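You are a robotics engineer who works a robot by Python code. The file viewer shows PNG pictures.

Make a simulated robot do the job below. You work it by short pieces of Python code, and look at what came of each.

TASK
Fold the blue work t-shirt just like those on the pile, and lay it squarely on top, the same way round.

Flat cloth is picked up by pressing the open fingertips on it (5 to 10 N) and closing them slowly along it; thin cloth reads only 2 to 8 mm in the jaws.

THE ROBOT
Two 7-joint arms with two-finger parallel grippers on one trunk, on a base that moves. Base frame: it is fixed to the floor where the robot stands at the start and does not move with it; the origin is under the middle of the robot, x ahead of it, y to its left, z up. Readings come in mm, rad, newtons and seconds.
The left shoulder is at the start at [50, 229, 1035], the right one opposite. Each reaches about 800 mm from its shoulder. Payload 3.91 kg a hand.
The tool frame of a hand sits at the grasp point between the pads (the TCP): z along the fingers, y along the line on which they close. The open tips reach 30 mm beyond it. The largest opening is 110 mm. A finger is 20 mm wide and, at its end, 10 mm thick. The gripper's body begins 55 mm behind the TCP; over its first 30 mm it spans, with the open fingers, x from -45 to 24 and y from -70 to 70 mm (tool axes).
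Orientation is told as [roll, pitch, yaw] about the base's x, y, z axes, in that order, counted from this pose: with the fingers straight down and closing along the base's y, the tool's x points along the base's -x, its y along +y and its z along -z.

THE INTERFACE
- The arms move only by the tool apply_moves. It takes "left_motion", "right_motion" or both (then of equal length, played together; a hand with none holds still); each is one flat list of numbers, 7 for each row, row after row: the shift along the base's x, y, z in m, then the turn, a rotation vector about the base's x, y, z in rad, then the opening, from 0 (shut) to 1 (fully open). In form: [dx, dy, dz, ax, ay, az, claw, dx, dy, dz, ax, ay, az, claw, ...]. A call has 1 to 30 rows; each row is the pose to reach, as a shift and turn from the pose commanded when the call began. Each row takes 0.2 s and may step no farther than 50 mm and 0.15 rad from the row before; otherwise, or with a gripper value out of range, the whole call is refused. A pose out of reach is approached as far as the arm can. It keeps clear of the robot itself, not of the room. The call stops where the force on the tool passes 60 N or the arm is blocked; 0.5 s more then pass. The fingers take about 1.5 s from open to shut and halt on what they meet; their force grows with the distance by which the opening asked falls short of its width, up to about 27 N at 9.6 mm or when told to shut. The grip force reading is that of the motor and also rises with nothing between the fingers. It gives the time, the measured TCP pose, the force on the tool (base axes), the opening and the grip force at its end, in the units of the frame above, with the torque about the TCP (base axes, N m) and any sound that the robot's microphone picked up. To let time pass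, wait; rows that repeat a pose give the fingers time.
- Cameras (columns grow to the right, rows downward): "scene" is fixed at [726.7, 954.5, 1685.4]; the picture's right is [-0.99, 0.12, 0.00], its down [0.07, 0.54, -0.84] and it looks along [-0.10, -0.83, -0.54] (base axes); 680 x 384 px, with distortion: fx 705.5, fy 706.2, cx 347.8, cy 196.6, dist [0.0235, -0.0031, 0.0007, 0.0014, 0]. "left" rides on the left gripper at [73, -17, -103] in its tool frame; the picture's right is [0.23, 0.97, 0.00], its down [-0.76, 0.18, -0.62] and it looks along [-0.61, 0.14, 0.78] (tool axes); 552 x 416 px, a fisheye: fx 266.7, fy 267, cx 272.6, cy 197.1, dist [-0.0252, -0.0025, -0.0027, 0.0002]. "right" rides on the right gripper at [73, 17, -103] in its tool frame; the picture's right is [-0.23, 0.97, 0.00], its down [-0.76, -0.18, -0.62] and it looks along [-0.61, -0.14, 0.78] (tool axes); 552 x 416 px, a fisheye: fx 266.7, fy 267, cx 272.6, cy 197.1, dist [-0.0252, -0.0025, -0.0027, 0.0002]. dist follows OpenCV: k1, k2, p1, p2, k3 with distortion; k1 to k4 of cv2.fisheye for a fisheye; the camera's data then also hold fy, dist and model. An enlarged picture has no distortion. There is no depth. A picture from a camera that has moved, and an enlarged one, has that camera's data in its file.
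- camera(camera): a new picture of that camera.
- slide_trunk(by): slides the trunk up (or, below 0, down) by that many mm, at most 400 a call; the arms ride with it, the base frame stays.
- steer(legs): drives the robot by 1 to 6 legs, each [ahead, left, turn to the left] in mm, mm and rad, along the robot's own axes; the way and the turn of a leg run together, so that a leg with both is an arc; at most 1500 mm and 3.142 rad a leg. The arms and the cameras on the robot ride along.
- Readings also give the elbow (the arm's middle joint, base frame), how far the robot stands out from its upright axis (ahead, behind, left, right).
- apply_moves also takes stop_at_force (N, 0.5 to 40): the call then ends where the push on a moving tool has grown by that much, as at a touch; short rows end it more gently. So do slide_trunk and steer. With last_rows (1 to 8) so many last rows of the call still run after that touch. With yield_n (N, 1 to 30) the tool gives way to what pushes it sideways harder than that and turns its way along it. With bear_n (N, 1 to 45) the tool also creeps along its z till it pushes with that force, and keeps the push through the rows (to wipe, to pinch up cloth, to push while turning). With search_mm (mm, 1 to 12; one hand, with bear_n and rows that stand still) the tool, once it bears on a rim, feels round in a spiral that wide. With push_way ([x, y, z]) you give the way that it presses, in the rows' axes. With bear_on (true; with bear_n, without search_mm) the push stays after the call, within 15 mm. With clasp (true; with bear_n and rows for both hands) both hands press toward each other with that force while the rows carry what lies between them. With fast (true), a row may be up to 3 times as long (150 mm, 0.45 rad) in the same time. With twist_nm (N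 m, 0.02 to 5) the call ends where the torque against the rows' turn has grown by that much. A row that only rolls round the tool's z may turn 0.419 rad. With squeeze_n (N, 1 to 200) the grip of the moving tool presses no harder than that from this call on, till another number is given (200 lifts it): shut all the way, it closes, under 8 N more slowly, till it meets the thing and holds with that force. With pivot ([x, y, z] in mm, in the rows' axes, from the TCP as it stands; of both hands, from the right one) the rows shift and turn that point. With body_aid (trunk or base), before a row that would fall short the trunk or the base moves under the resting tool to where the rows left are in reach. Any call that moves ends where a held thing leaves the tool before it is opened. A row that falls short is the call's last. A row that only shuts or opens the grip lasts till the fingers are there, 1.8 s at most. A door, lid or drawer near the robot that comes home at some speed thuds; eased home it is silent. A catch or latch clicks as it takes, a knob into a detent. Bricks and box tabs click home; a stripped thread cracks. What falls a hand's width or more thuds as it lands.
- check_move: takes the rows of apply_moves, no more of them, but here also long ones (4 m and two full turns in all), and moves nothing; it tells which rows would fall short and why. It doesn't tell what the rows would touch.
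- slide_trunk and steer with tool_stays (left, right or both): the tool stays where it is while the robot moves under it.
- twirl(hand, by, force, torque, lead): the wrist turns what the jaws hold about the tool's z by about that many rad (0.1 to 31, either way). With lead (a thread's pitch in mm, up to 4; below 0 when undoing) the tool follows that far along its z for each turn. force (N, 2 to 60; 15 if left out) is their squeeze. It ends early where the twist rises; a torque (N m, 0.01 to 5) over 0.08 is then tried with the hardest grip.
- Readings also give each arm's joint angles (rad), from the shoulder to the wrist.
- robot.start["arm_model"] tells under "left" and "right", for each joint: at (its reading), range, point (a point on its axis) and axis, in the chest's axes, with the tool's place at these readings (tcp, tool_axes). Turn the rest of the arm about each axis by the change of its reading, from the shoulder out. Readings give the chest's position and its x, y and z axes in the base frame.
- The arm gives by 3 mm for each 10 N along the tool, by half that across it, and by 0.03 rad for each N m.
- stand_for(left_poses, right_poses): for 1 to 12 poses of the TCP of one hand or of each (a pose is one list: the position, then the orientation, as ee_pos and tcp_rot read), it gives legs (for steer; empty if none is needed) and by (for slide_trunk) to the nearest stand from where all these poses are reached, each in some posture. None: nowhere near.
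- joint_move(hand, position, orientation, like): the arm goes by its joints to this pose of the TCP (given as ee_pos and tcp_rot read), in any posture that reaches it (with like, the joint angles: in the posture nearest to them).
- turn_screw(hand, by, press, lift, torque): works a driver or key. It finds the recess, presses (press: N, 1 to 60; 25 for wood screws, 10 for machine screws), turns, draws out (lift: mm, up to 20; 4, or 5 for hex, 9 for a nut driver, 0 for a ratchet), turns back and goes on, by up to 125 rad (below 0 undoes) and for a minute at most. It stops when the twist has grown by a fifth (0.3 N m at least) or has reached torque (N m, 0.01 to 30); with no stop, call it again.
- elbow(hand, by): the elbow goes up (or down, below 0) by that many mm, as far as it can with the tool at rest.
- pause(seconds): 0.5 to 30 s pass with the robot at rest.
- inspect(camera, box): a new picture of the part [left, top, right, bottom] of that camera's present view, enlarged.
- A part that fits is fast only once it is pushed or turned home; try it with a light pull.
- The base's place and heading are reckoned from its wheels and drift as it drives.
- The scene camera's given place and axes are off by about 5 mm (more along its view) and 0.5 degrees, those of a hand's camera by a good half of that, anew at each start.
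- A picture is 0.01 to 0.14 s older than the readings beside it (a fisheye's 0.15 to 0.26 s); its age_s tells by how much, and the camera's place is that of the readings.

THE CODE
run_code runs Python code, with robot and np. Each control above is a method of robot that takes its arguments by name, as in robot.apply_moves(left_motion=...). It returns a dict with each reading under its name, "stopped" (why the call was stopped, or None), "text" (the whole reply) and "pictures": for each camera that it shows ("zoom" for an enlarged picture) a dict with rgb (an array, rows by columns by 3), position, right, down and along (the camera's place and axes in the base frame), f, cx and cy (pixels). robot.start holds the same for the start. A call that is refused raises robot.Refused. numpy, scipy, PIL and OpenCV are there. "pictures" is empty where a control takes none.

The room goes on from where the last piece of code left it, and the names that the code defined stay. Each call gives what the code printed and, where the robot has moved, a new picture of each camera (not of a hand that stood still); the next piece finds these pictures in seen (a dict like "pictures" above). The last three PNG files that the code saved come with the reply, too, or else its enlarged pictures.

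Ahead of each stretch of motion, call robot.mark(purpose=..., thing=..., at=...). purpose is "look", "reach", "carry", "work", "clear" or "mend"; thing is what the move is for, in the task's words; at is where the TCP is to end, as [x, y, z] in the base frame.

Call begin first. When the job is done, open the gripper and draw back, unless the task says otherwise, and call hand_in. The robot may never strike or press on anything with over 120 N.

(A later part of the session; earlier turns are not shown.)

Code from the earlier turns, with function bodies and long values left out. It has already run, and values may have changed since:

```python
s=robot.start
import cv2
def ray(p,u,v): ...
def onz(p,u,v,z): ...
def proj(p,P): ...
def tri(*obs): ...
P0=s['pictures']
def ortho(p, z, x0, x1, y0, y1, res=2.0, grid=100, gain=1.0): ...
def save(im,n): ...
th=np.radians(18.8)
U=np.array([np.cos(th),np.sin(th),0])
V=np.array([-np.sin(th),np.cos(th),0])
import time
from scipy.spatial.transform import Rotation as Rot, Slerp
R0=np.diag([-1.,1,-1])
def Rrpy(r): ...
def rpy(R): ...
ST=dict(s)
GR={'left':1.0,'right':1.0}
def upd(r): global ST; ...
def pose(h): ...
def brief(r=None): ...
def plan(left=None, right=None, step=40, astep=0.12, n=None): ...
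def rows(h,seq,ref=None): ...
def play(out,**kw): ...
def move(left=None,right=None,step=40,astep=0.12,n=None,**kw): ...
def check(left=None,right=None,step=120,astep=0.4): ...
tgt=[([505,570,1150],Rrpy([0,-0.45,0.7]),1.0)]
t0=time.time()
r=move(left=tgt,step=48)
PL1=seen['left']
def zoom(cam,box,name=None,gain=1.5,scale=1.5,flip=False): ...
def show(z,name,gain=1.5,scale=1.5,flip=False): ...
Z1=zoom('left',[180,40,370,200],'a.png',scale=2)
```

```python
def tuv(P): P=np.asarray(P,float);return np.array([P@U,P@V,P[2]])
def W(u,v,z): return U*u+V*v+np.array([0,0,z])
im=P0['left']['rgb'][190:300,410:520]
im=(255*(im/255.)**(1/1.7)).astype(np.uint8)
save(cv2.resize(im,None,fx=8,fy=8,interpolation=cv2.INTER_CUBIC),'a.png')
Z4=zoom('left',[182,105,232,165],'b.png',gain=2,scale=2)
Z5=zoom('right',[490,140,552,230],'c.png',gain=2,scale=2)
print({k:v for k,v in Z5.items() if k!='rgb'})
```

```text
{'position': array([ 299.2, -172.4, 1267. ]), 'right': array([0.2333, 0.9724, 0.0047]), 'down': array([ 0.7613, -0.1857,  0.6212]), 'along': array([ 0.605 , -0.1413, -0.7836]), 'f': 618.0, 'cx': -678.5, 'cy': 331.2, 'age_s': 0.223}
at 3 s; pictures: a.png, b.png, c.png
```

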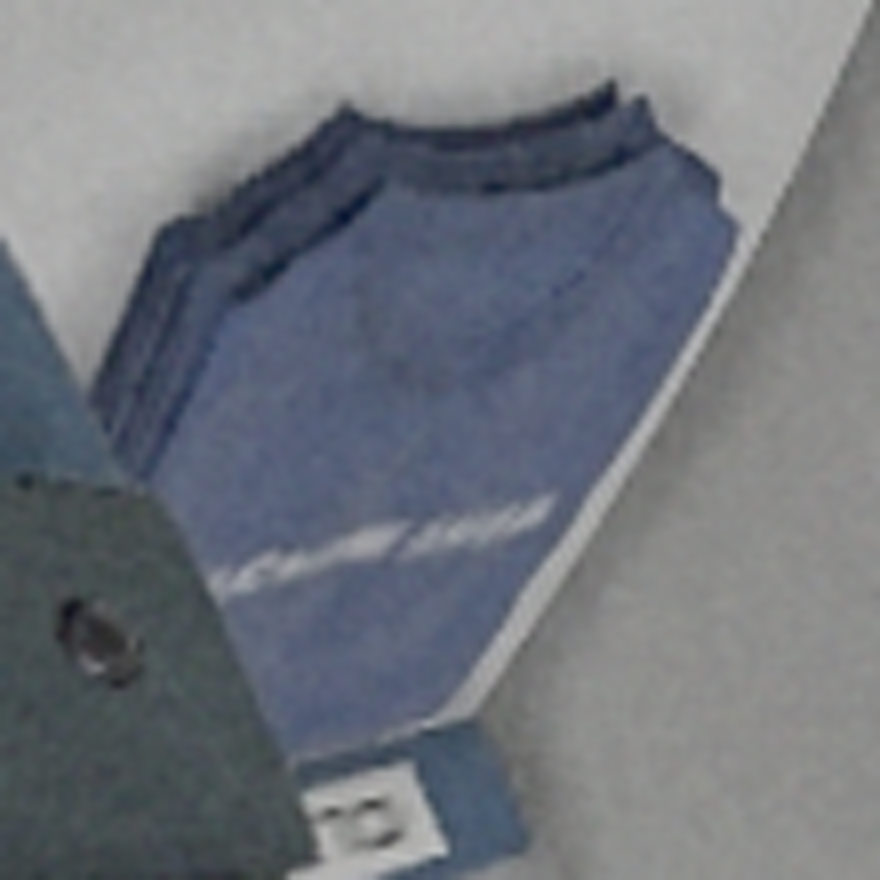

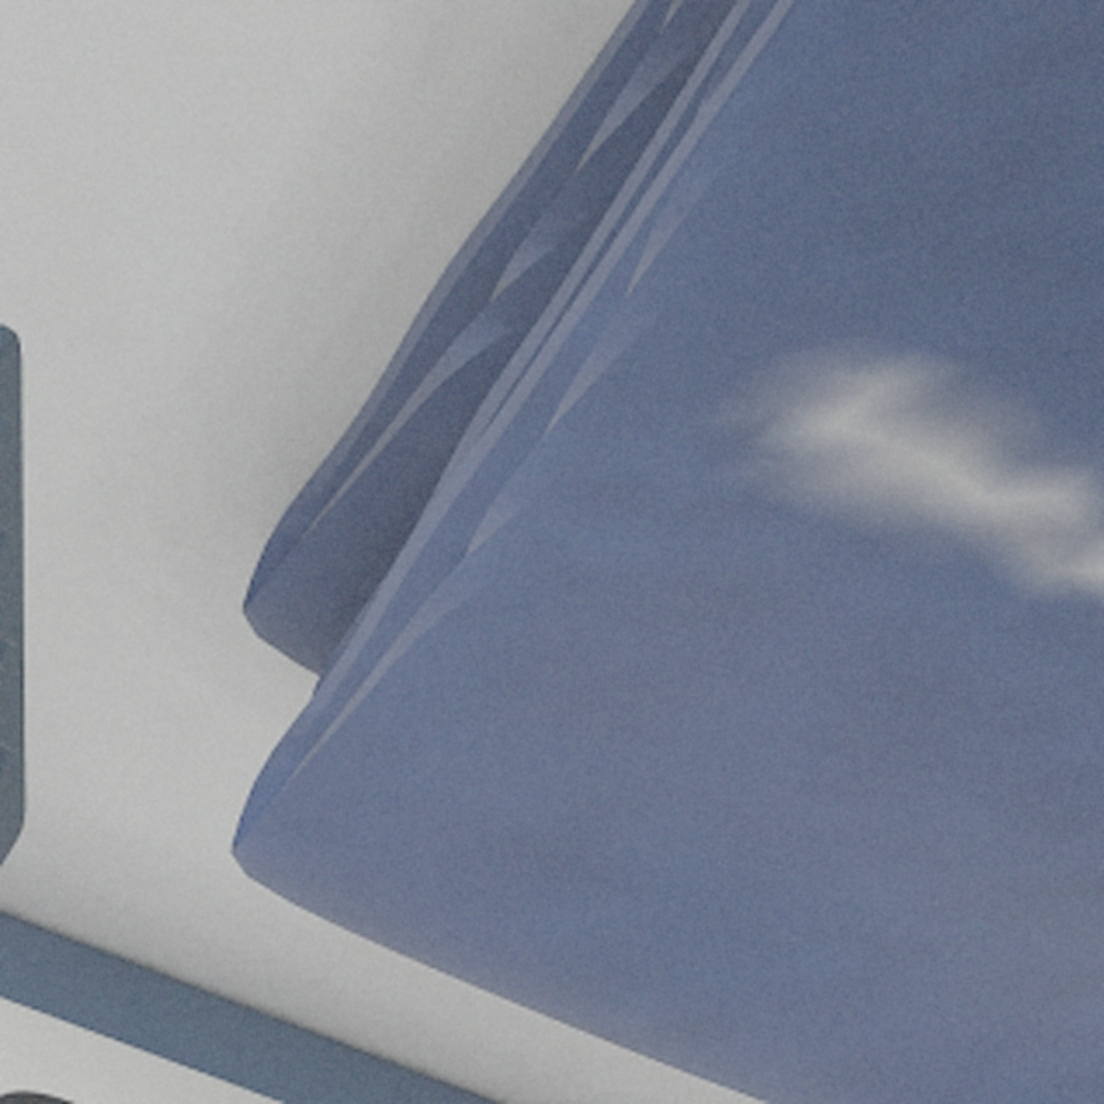

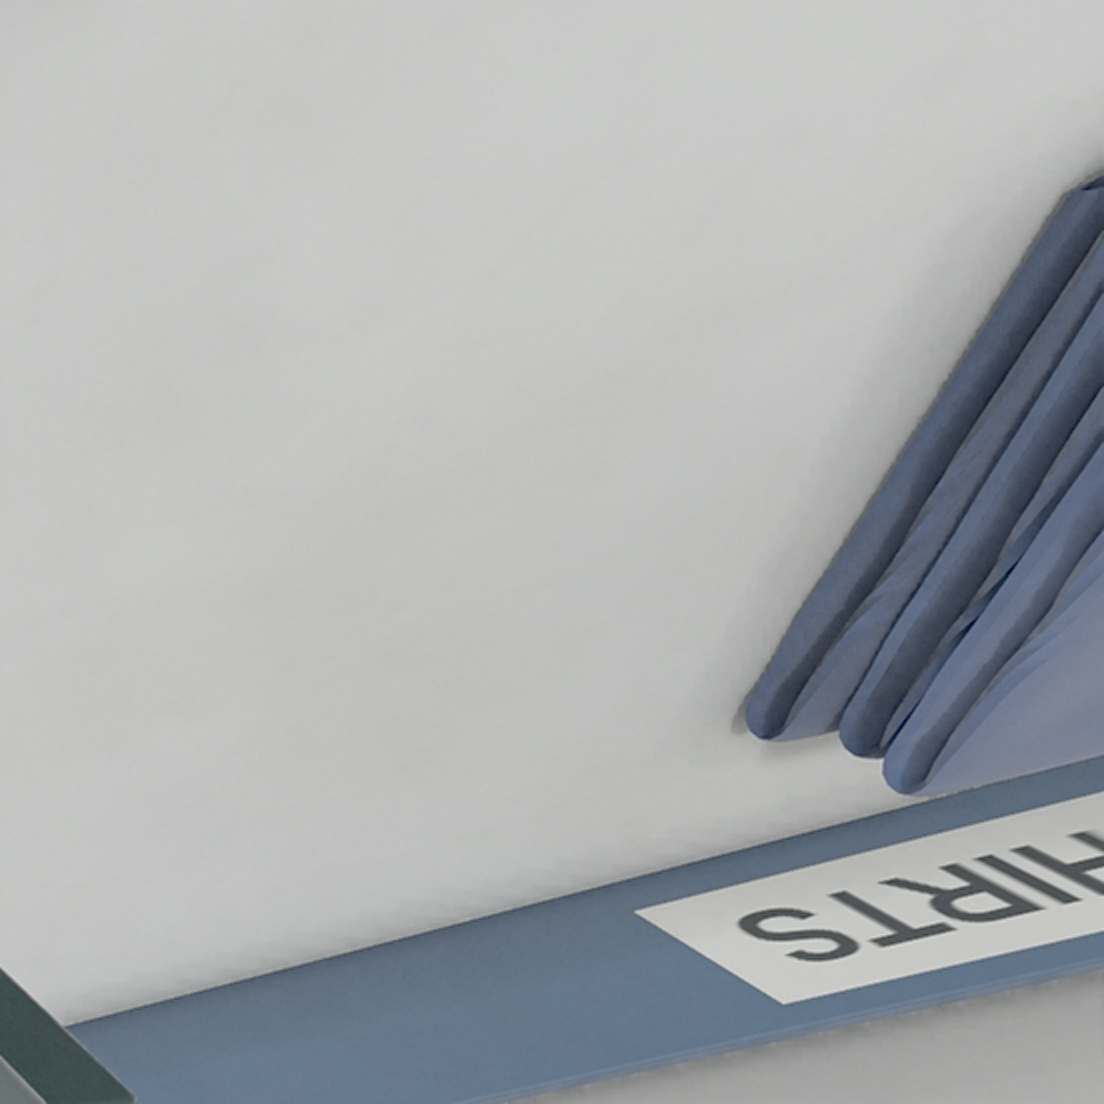

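```python
def a8(x,y): return (410+(x+.5)/8-.5,190+(y+.5)/8-.5)
for nm,q0,q1 in [('collarR',(385,182),(657,321)),('collarL',(668,143),(963,548)),('shR',(228,305),(410,317)),('shL',(738,232),(989,698)),('farL',(440,715),(545,962)),('print end',(555,505),(703,835)),('tablecorner',(478,718),(598,1010))]:
    X,e=tri((P0['left'],*a8(*q0)),(Z1,q1[0]/2,q1[1]/2));print(nm,tuv(X).round(),e)
X,e=tri((Z5,905/2,790/2),(Z1,104/2,778/2));print('farR',tuv(X).round(),e)
X,e=tri((Z5,760/2,735/2),(Z1,107/2,705/2));print('farR bottom',tuv(X).round(),e)
X,e=tri((Z5,783/2,1003/2),(Z1,0/2,895/2));print('sign~',tuv(X).round(),e)
X,e=tri((P0['left'],543.5,110),(PL1,501,73));print('near left corner',tuv(X).round(),e)
def orthoT(p,z,u0,u1,v0,v1,res=1.0,grid=50,gain=1.5):
    us=np.arange(u1,u0,-res);vs=np.arange(v1,v0,-res)
    A,B=np.meshgrid(us,vs,indexing='ij')
    P=A[...,None]*U+B[...,None]*V+np.array([0,0,z])
    ps=p if isinstance(p,list) else [p];im=None
    for q in ps:
        uv=proj(q,P).astype(np.float32)
        i2=cv2.remap(q['rgb'],uv[...,0],uv[...,1],cv2.INTER_CUBIC)
        ok=(uv[...,0]>1)&(uv[...,1]>1)&(uv[...,0]<q['rgb'].shape[1]-2)&(uv[...,1]<q['rgb'].shape[0]-2)
        if im is None: im=i2
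        else: im[ok]=i2[ok]
    im=np.ascontiguousarray((255*(im/255.)**(1/gain)).astype(np.uint8))
    if grid:
        ov=im.copy()
        for x in np.arange(np.ceil(u0/grid)*grid,u1,grid):
            r_=int(round((u1-x)/res));cv2.line(ov,(0,r_),(im.shape[1],r_),(255,255,0),1)
        for y in np.arange(np.ceil(v0/grid)*grid,v1,grid):
            c_=int(round((v1-y)/res));cv2.line(ov,(c_,0),(c_,im.shape[0]),(255,255,0),1)
        im=cv2.addWeighted(ov,0.18,im,0.82,0)
        for x in np.arange(np.ceil(u0/grid)*grid,u1,grid):
            cv2.putText(im,str(int(x)),(2,int(round((u1-x)/res))-2),0,0.4,(255,30,30),1)
        for y in np.arange(np.ceil(v0/grid)*grid,v1,grid):
            cv2.putText(im,str(int(y)),(int(round((v1-y)/res))+2,12),0,0.4,(255,30,30),1)
    return im
save(orthoT(Z1,830,700,1250,330,800,res=0.6),'a.png')
Z6=zoom('right',[536,150,552,195],'c.png',gain=2,scale=2)
```

```text
collarR [797. 478. 815.] [2.6, 2.6]
collarL [803. 636. 812.] [3.1, 3.1]
shR [828. 407. 836.] [5.8, 5.8]
shL [848. 703. 823.] [1.5, 1.5]
farL [1155.  676.  839.] [6.7, 6.7]
print end [1005.  673.  828.] [3.4, 3.4]
tablecorner [1271.  795.  789.] [7.5, 7.5]
farR [1100.  391.  875.] [1.6, 1.6]
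farR bottom [1099.  383.  835.] [2.6, 2.6]
sign~ [1240.  373.  888.] [4.6, 4.6]
near left corner [484. 817. 763.] [1.6, 1.6]
at 3 s; pictures: a.png, c.png
```

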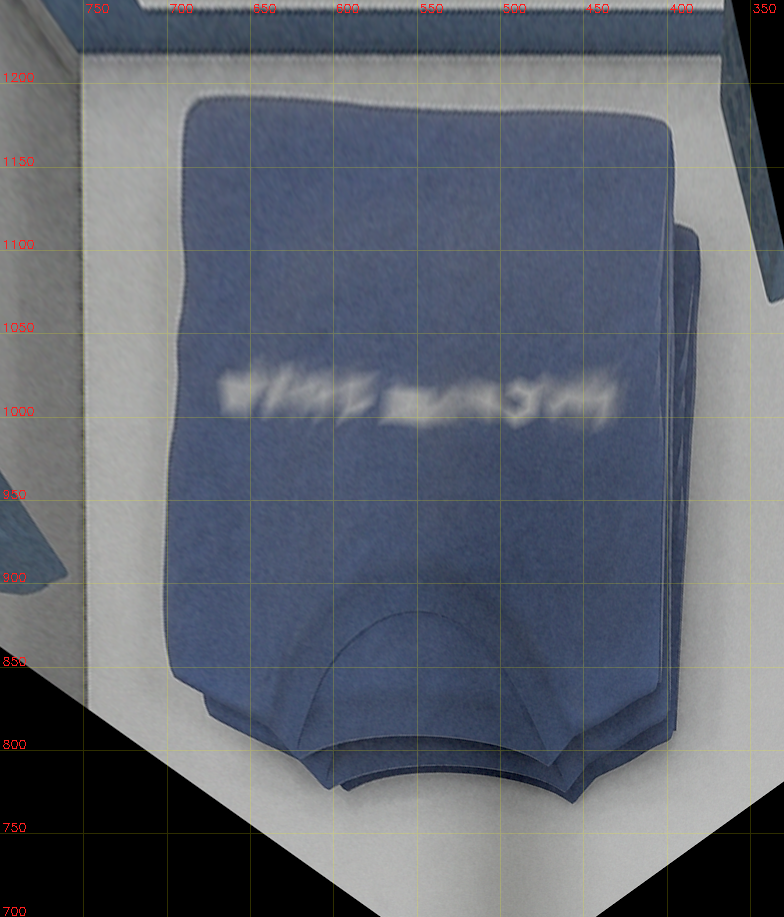

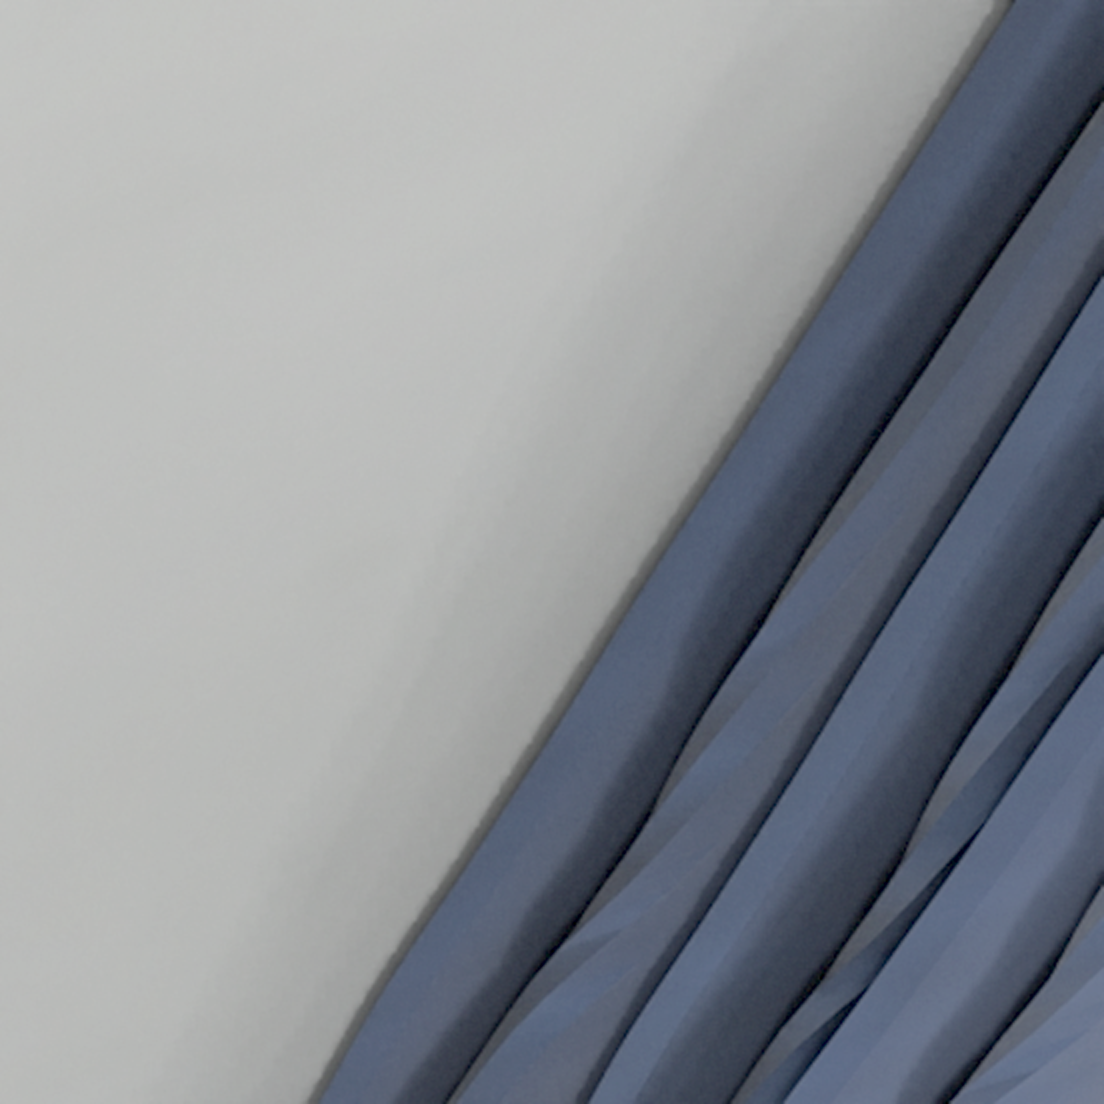

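```python
def base(): 
    b=ST['robot x, y, heading'];return np.array([b[0],b[1],0.]),b[2]
def leg_to(u,v,hd):
    p,h=base();d=W(u,v,0)-p;t=hd+th-h
    a=h+t/2;k=np.sinc(t/2/np.pi)
    return [float((d[0]*np.cos(a)+d[1]*np.sin(a))/k),float((-d[0]*np.sin(a)+d[1]*np.cos(a))/k),float(t)]
def RT(roll=0,pitch=0,yaw=0): return Rrpy([roll,pitch,yaw+th])
def bt():
    p,h=base();print('t',ST['clock'],'stop',ST['stopped'],'base uv',tuv(p)[:2].round(),'hd',round(h-th,3),'chest z',ST['chest position'][2],'out',ST['stands out'])
    for hh in('left','right'):
        q,R=pose(hh);e=rpy(R);e[2]-=th
        print(' ',hh,tuv(q).round(1),e.round(2),'F',tuv(ST[hh+'_wrist_force']).round(1),'w',ST[hh+'_grip_width'],'gf',ST[hh+'_gripper_force'],'elbow',tuv(ST[hh+'_elbow']).round())
robot.mark(purpose='reach',thing='the blue work t-shirt',at=list(W(720,-190,1060)))
L=leg_to(285,-330,0);print(L)
upd(robot.steer(legs=[L]));bt()
a=dict(left=[(W(740,-200,1050),RT(-0.25,-0.1,0),1.0)],right=[(W(740,-480,1050),RT(0.25,-0.1,0),1.0)])
check(**a)
```

```text
[335.00861624438716, -279.30393150708426, 0.32812189937493397]
t 5.9 stop None base uv [ 280. -332.] hd -0.005 chest z 1035.4 out [560.0, 300.0, 640.0, 460.0]
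  left [ 789.   236.4 1149.8] [ 0.   -0.45  0.69] F [ 0.5 -0.5  0.1] w 110.0 gf 0.1 elbow [ 461.  139. 1184.]
  right [ 651.3 -522.5 1164. ] [ 0.    0.   -0.01] F [ 0.1 -0.3 -0.3] w 110.0 gf 0.1 elbow [ 444. -725. 1272.]
every row is in reach
at 6 s; pictures: scene, right, left
```

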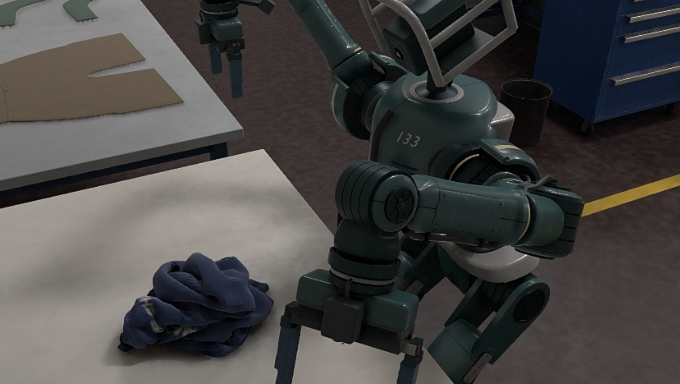

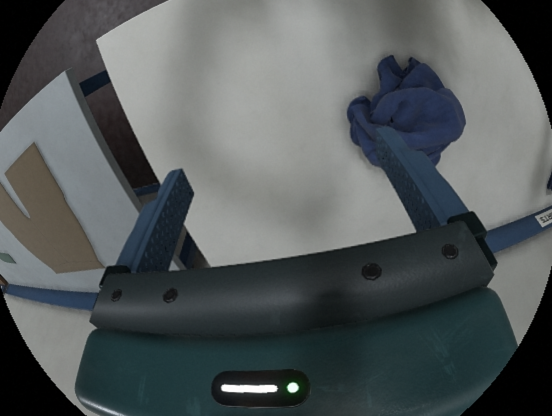

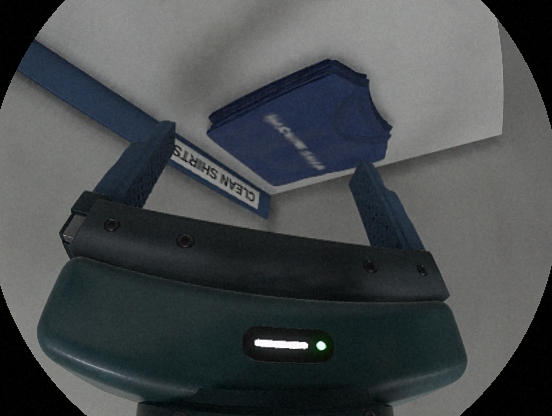

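```python
PL2=seen['left']
Z7=zoom('left',[200,45,400,190],'a.png',gain=1.8,scale=2)
Z8=zoom('left',[290,50,380,110],'b.png',gain=2,scale=2)
H1=zoom('right',[335,45,475,180],'c.png',gain=1.8,scale=2)
```

```text
at 6 s; pictures: a.png, b.png, c.png
```

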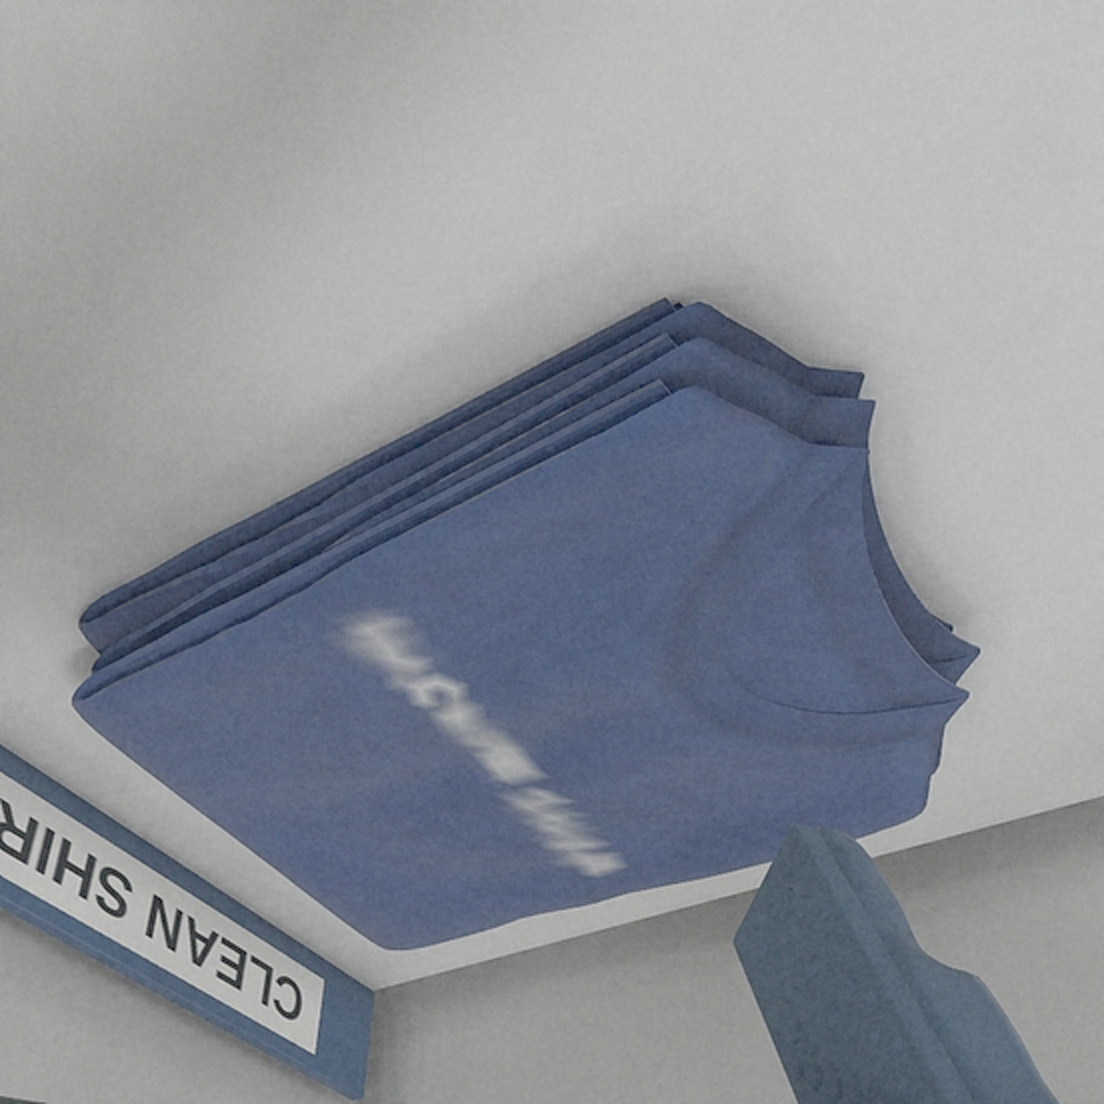

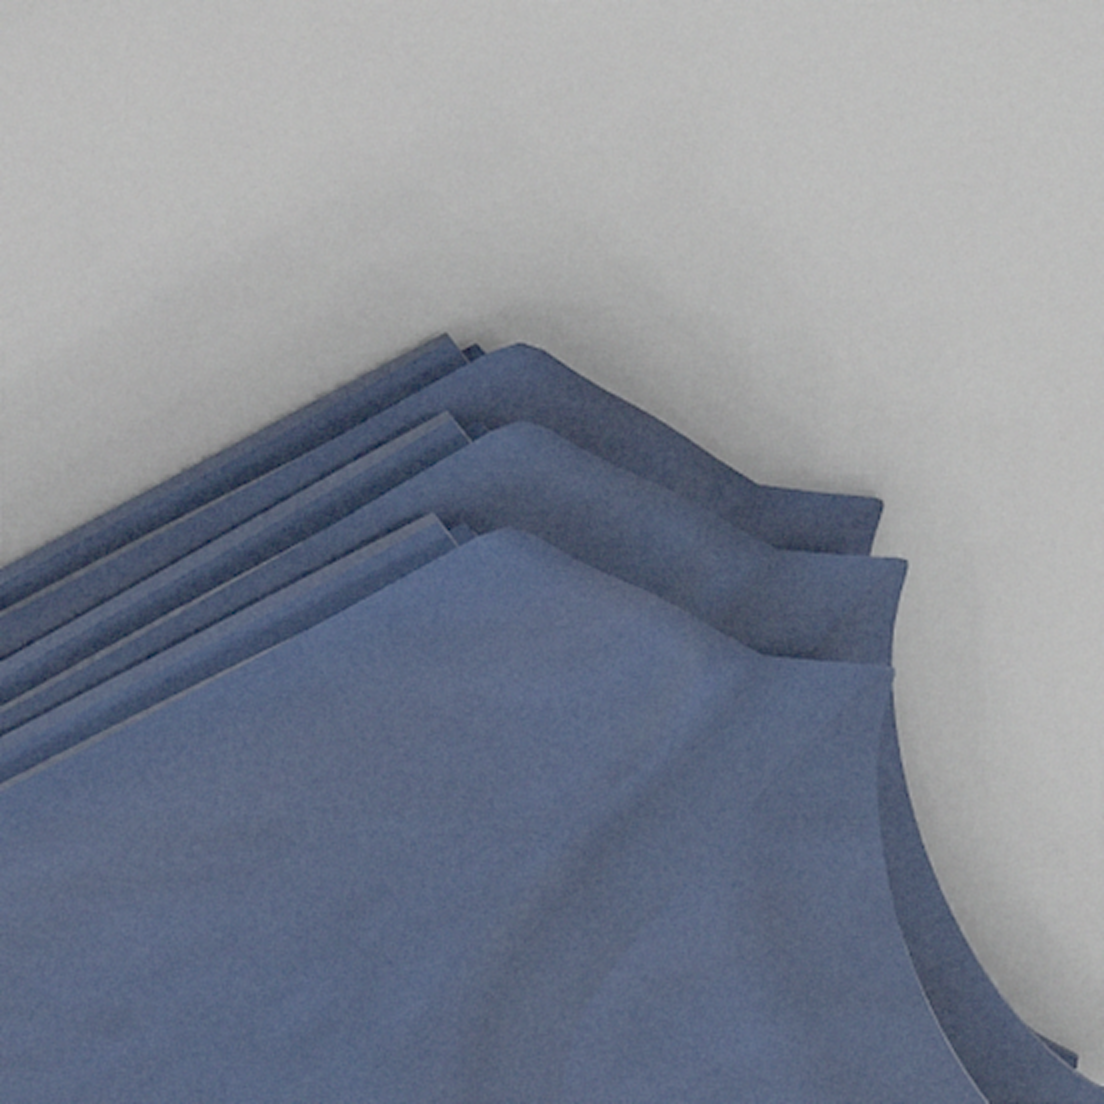

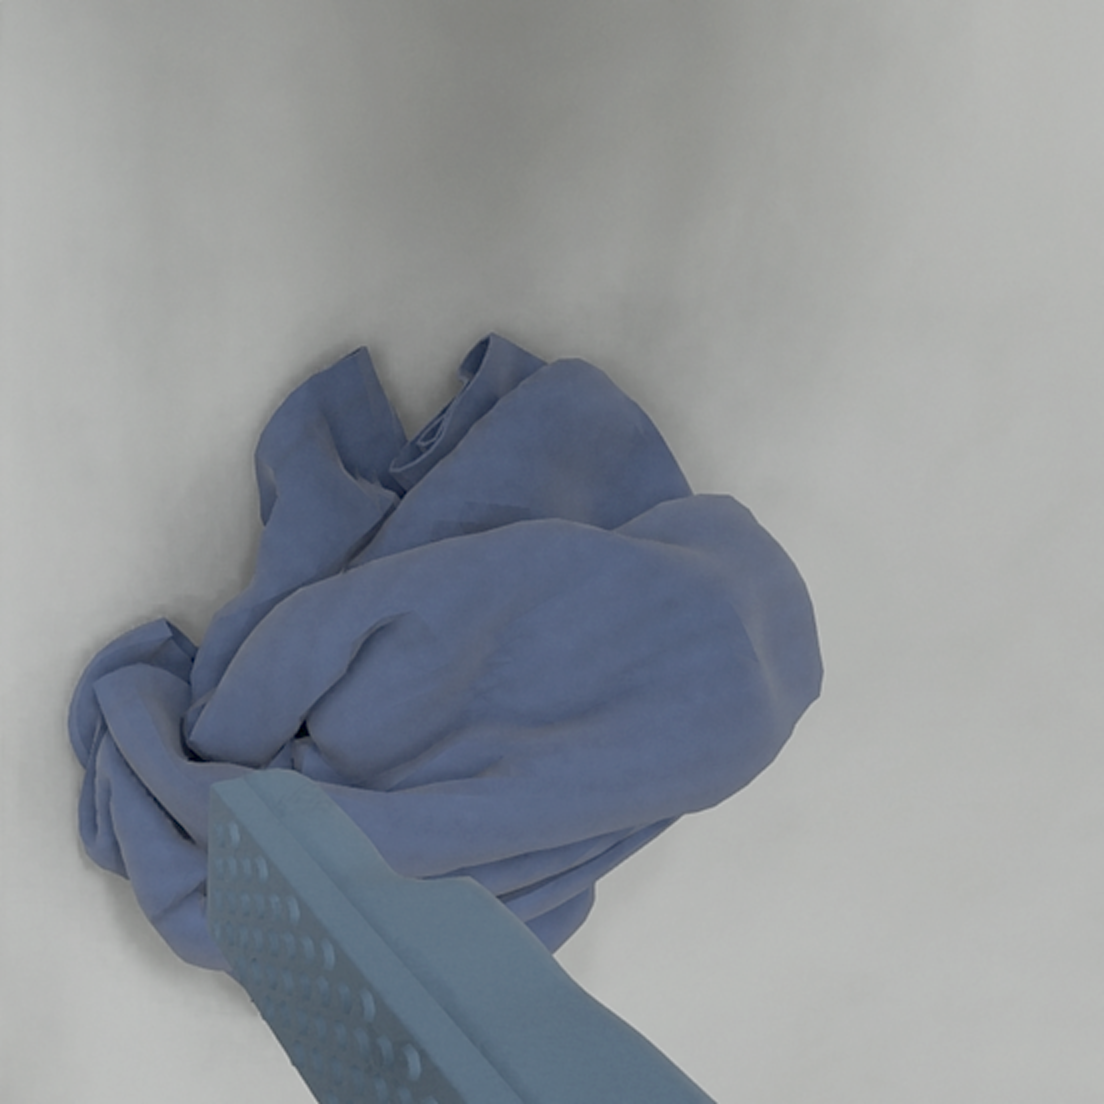

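```python
for nm,q0,q1 in [('collarR',(868,450),(657,321)),('collarL',(969,694),(963,548)),('shR',(685,388),(415,316)),('shL',(925,808),(989,698)),('farL',(392,947),(538,962)),('farR',(73,703),(104,778)),('hemR',(661,379),(403,323)),('farR bot',(80,622),(107,705)),('collarR bot',(864,373),(666,239)),('tablecorner',(374,991),(598,1010)),('sign',(321,977),(528,1008))]:
    X,e=tri((Z7,q0[0]/2,q0[1]/2),(Z1,q1[0]/2,q1[1]/2));print(nm,tuv(X).round(),e)
robot.mark(purpose='reach',thing='the blue work t-shirt',at=list(W(800,-220,1050)))
a=dict(left=[(W(800,-220,1050),RT(-0.25,-0.05,0),1.0)])
move(**a,step=48);bt()
```

```text
collarR [793. 473. 827.] [0.7, 0.7]
collarL [800. 627. 823.] [1.3, 1.3]
shR [832. 406. 839.] [1.0, 1.0]
shL [839. 689. 836.] [0.6, 0.6]
farL [1167.  673.  839.] [1.9, 1.9]
farR [1148.  396.  844.] [1.8, 1.8]
hemR [841. 405. 831.] [0.4, 0.4]
farR bot [1144.  386.  804.] [2.9, 2.9]
collarR bot [791. 473. 787.] [0.7, 0.7]
tablecorner [1298.  807.  780.] [1.5, 1.5]
sign [1300.  746.  796.] [3.2, 3.2]
t 8.5 stop None base uv [ 280. -332.] hd -0.005 chest z 1035.3 out [560.0, 300.0, 430.0, 460.0]
  left [ 800.2 -220.5 1049.4] [-0.25 -0.05 -0.  ] F [-0.1  0.3 -0.3] w 110.0 gf 0.0 elbow [ 572.   26. 1186.]
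  right [ 651.4 -522.3 1164.2] [ 0.    0.   -0.01] F [-0.  -0.1  0.1] w 110.0 gf 0.1 elbow [ 444. -725. 1272.]
at 9 s; pictures: scene, left
```

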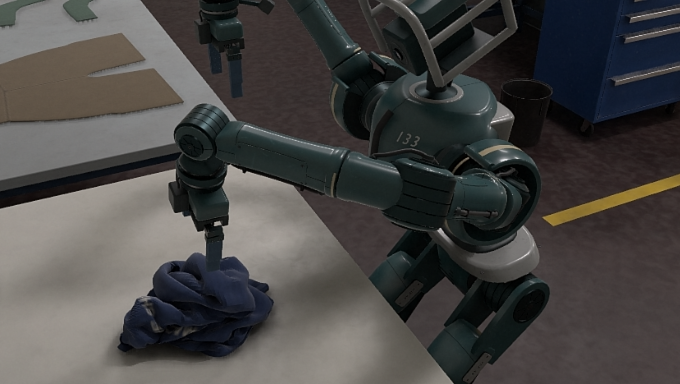

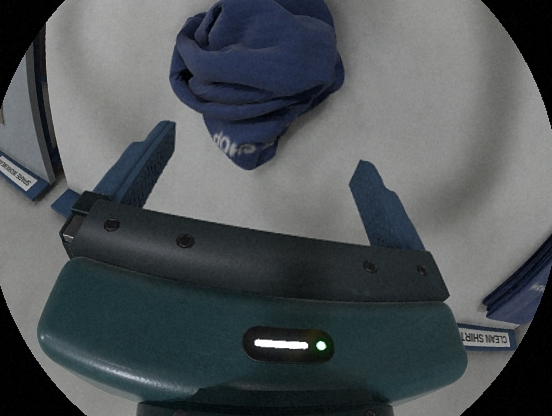

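```python
H2=zoom('left',[160,0,355,180],'a.png',gain=1.8,scale=2)
H3=zoom('right',[370,48,425,95],'b.png',gain=1.8,scale=2)
H4=zoom('scene',[110,245,285,365],'c.png',gain=1.9,scale=2)
```

```text
at 9 s; pictures: a.png, b.png, c.png
```

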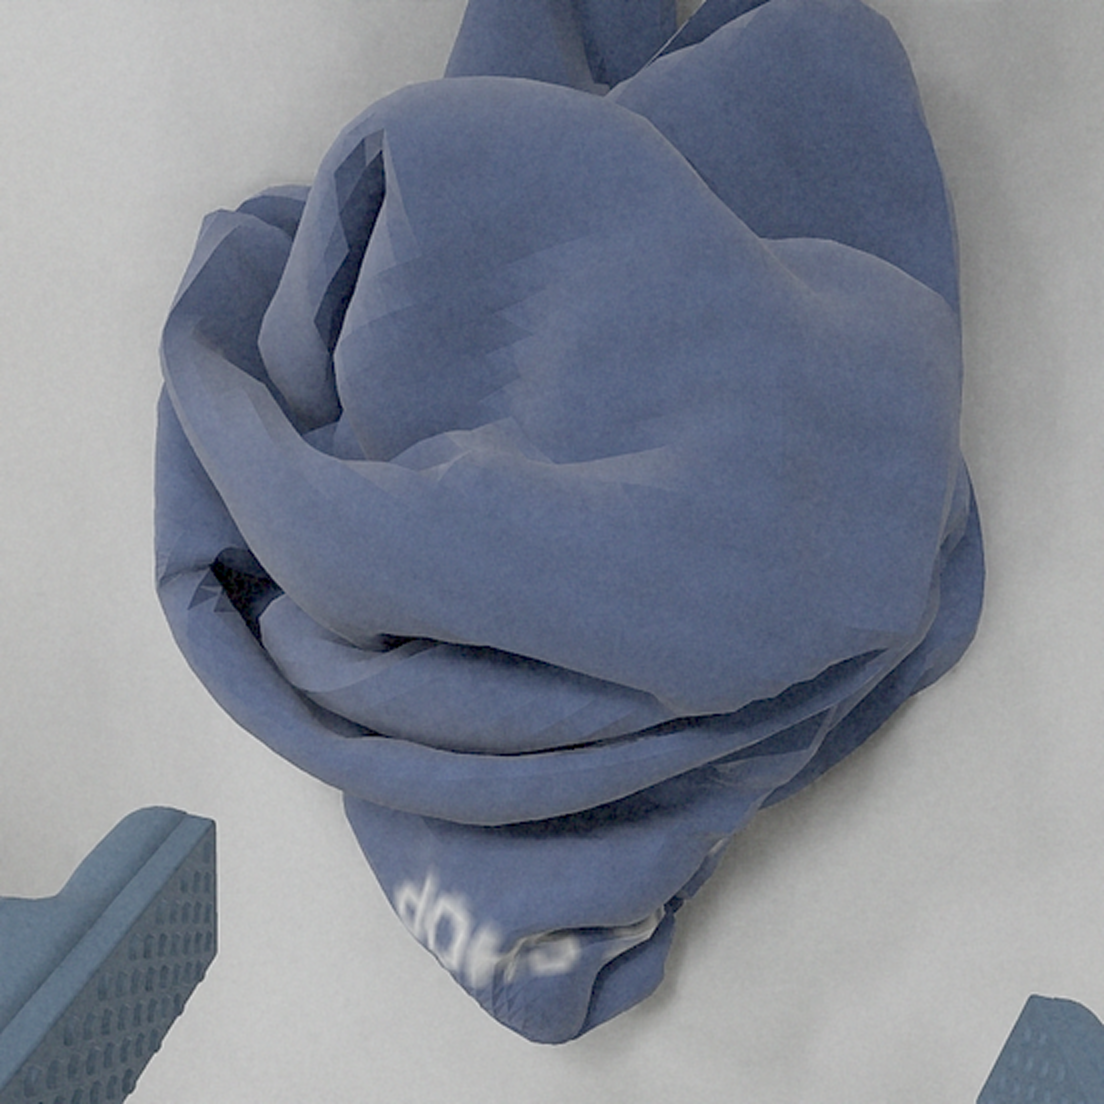

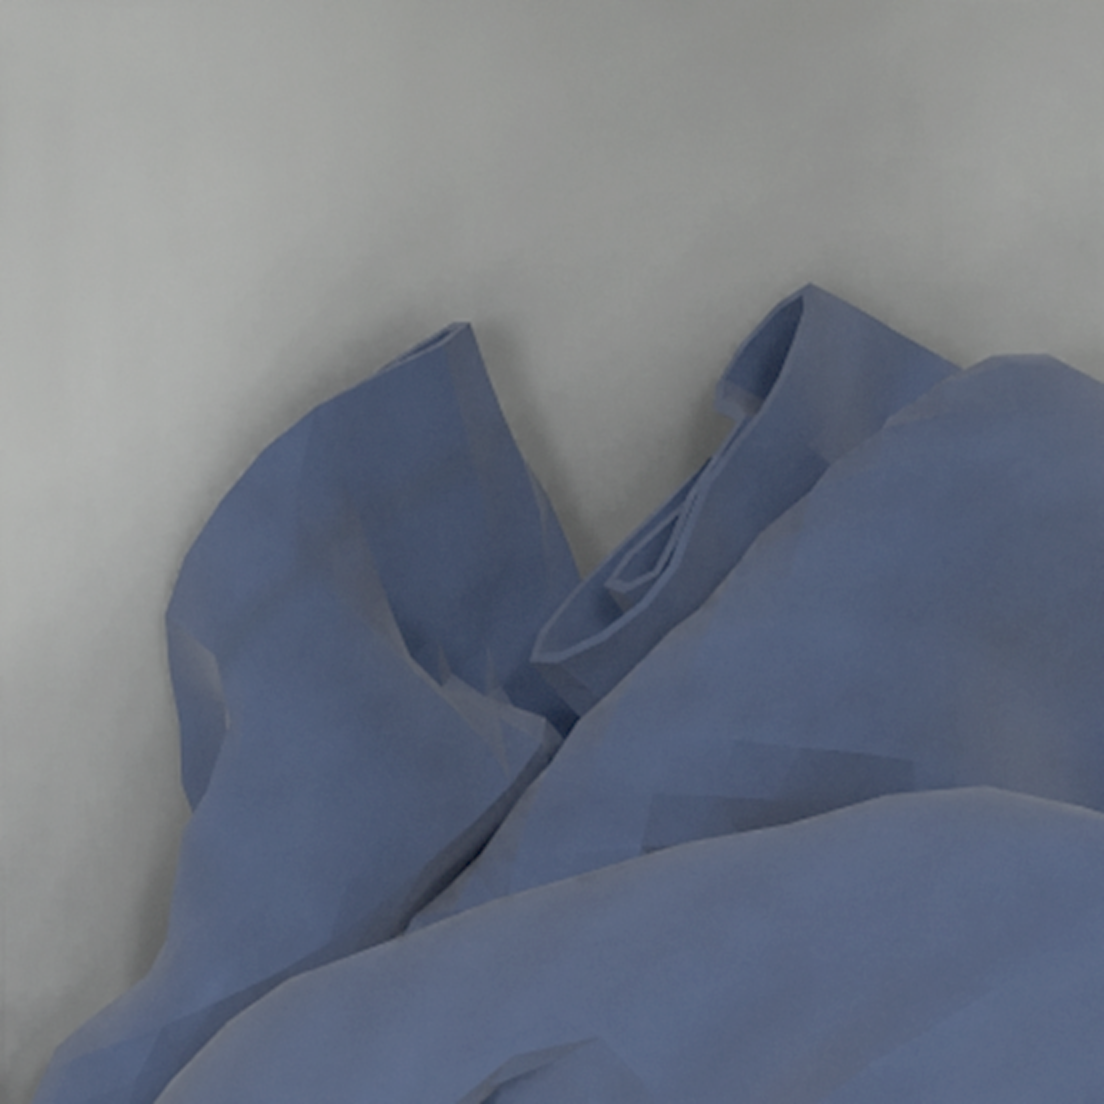

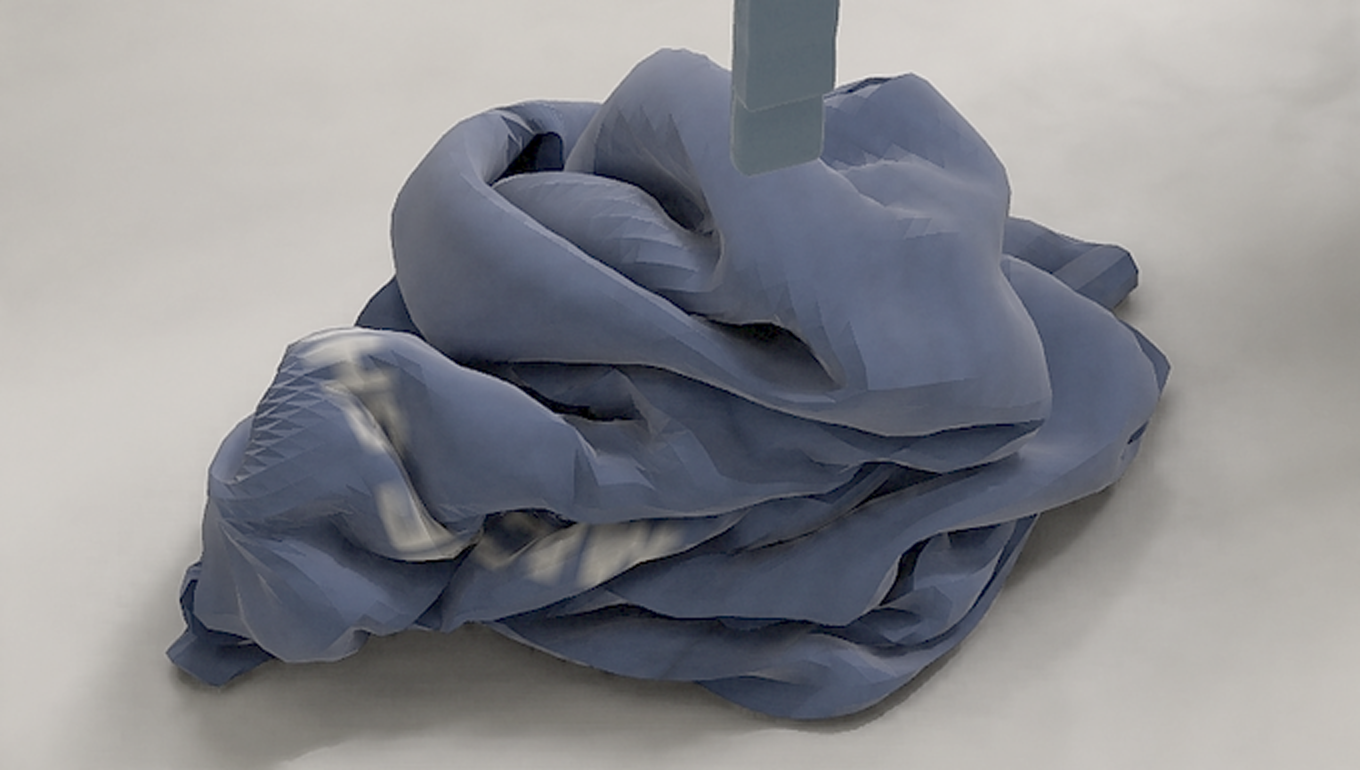

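```python
H5=zoom('left',[215,0,330,30],'b.png',gain=1.8,scale=2)
print(tuv(tri((H3,470/2,325/2),(H4,1137/2,278/2))[0]).round(),tri((H3,470/2,325/2),(H4,1137/2,278/2))[1])
print(tuv(tri((H3,810/2,286/2),(H4,1169/2,368/2))[0]).round(),tri((H3,810/2,286/2),(H4,1169/2,368/2))[1])
save(orthoT([H1,H3],795,640,860,-480,-230,res=0.3,grid=20,gain=1.8),'a.png')
```

```text
[ 676. -312.  821.] [8.3, 8.3]
[ 682. -273.  820.] [7.9, 7.9]
at 9 s; pictures: b.png, a.png
```

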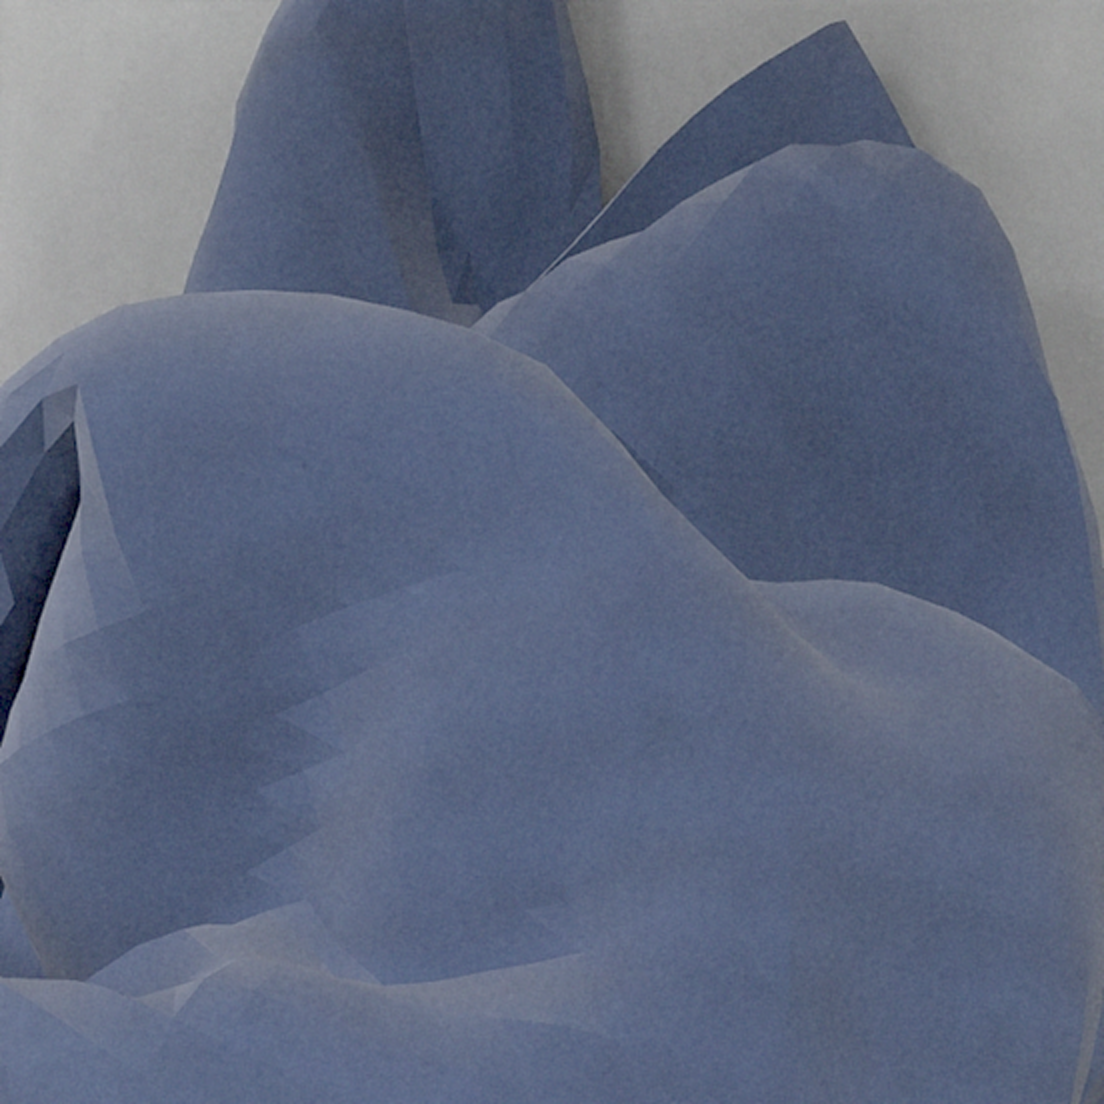

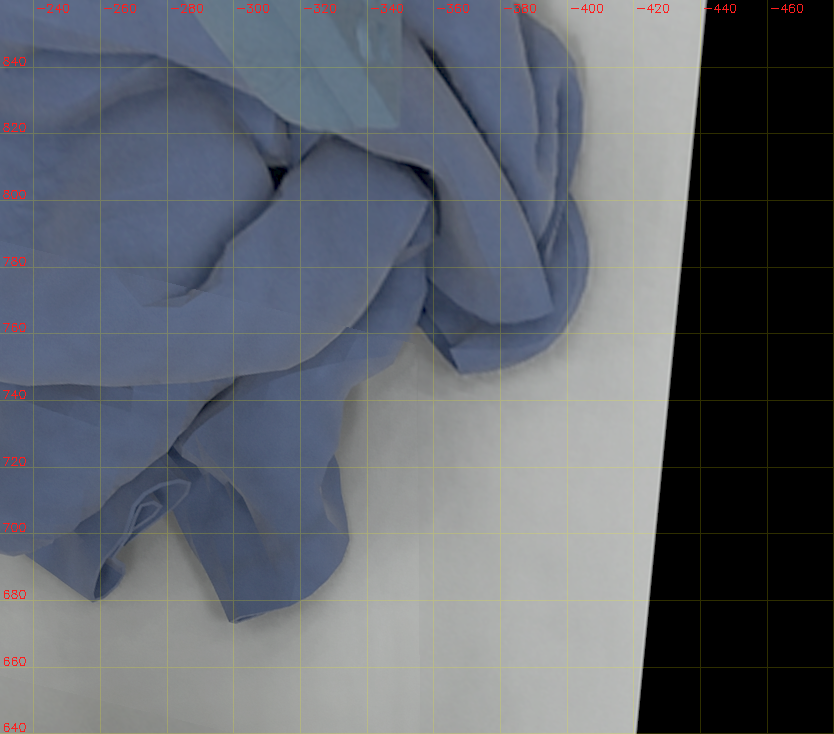

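```python
print(tuv(tri((H3,810/2,286/2),(H5,845/2,22/2))[0]).round(),tri((H3,810/2,286/2),(H5,845/2,22/2))[1])
a=dict(right=[(W(672,-312,915),RT(0,-0.1,0),0.6)],left=[(W(740,-60,1080),RT(-0.6,-0.05,0),1.0)])
check(**a)
robot.mark(purpose='reach',thing='a corner of the blue work t-shirt',at=list(W(688,-312,812)))
move(**a,step=42);bt()
H6=zoom('right',[200,20,380,200],'a.png',gain=1.8,scale=2)
```

```text
[ 676. -273.  823.] [2.0, 2.0]
every row is in reach
t 10.6 stop None base uv [ 280. -332.] hd -0.005 chest z 1035.4 out [500.0, 300.0, 550.0, 300.0]
  left [ 739.1  -59.9 1080.4] [-0.6  -0.05 -0.  ] F [-0.4  0.1 -0.6] w 110.0 gf 0.0 elbow [ 473.  159. 1128.]
  right [ 672.2 -312.   914.6] [-0.  -0.1 -0. ] F [-0.4 -0.2 -0.4] w 65.9 gf 0.0 elbow [ 561. -562. 1241.]
at 11 s; pictures: scene, right, left, a.png
```

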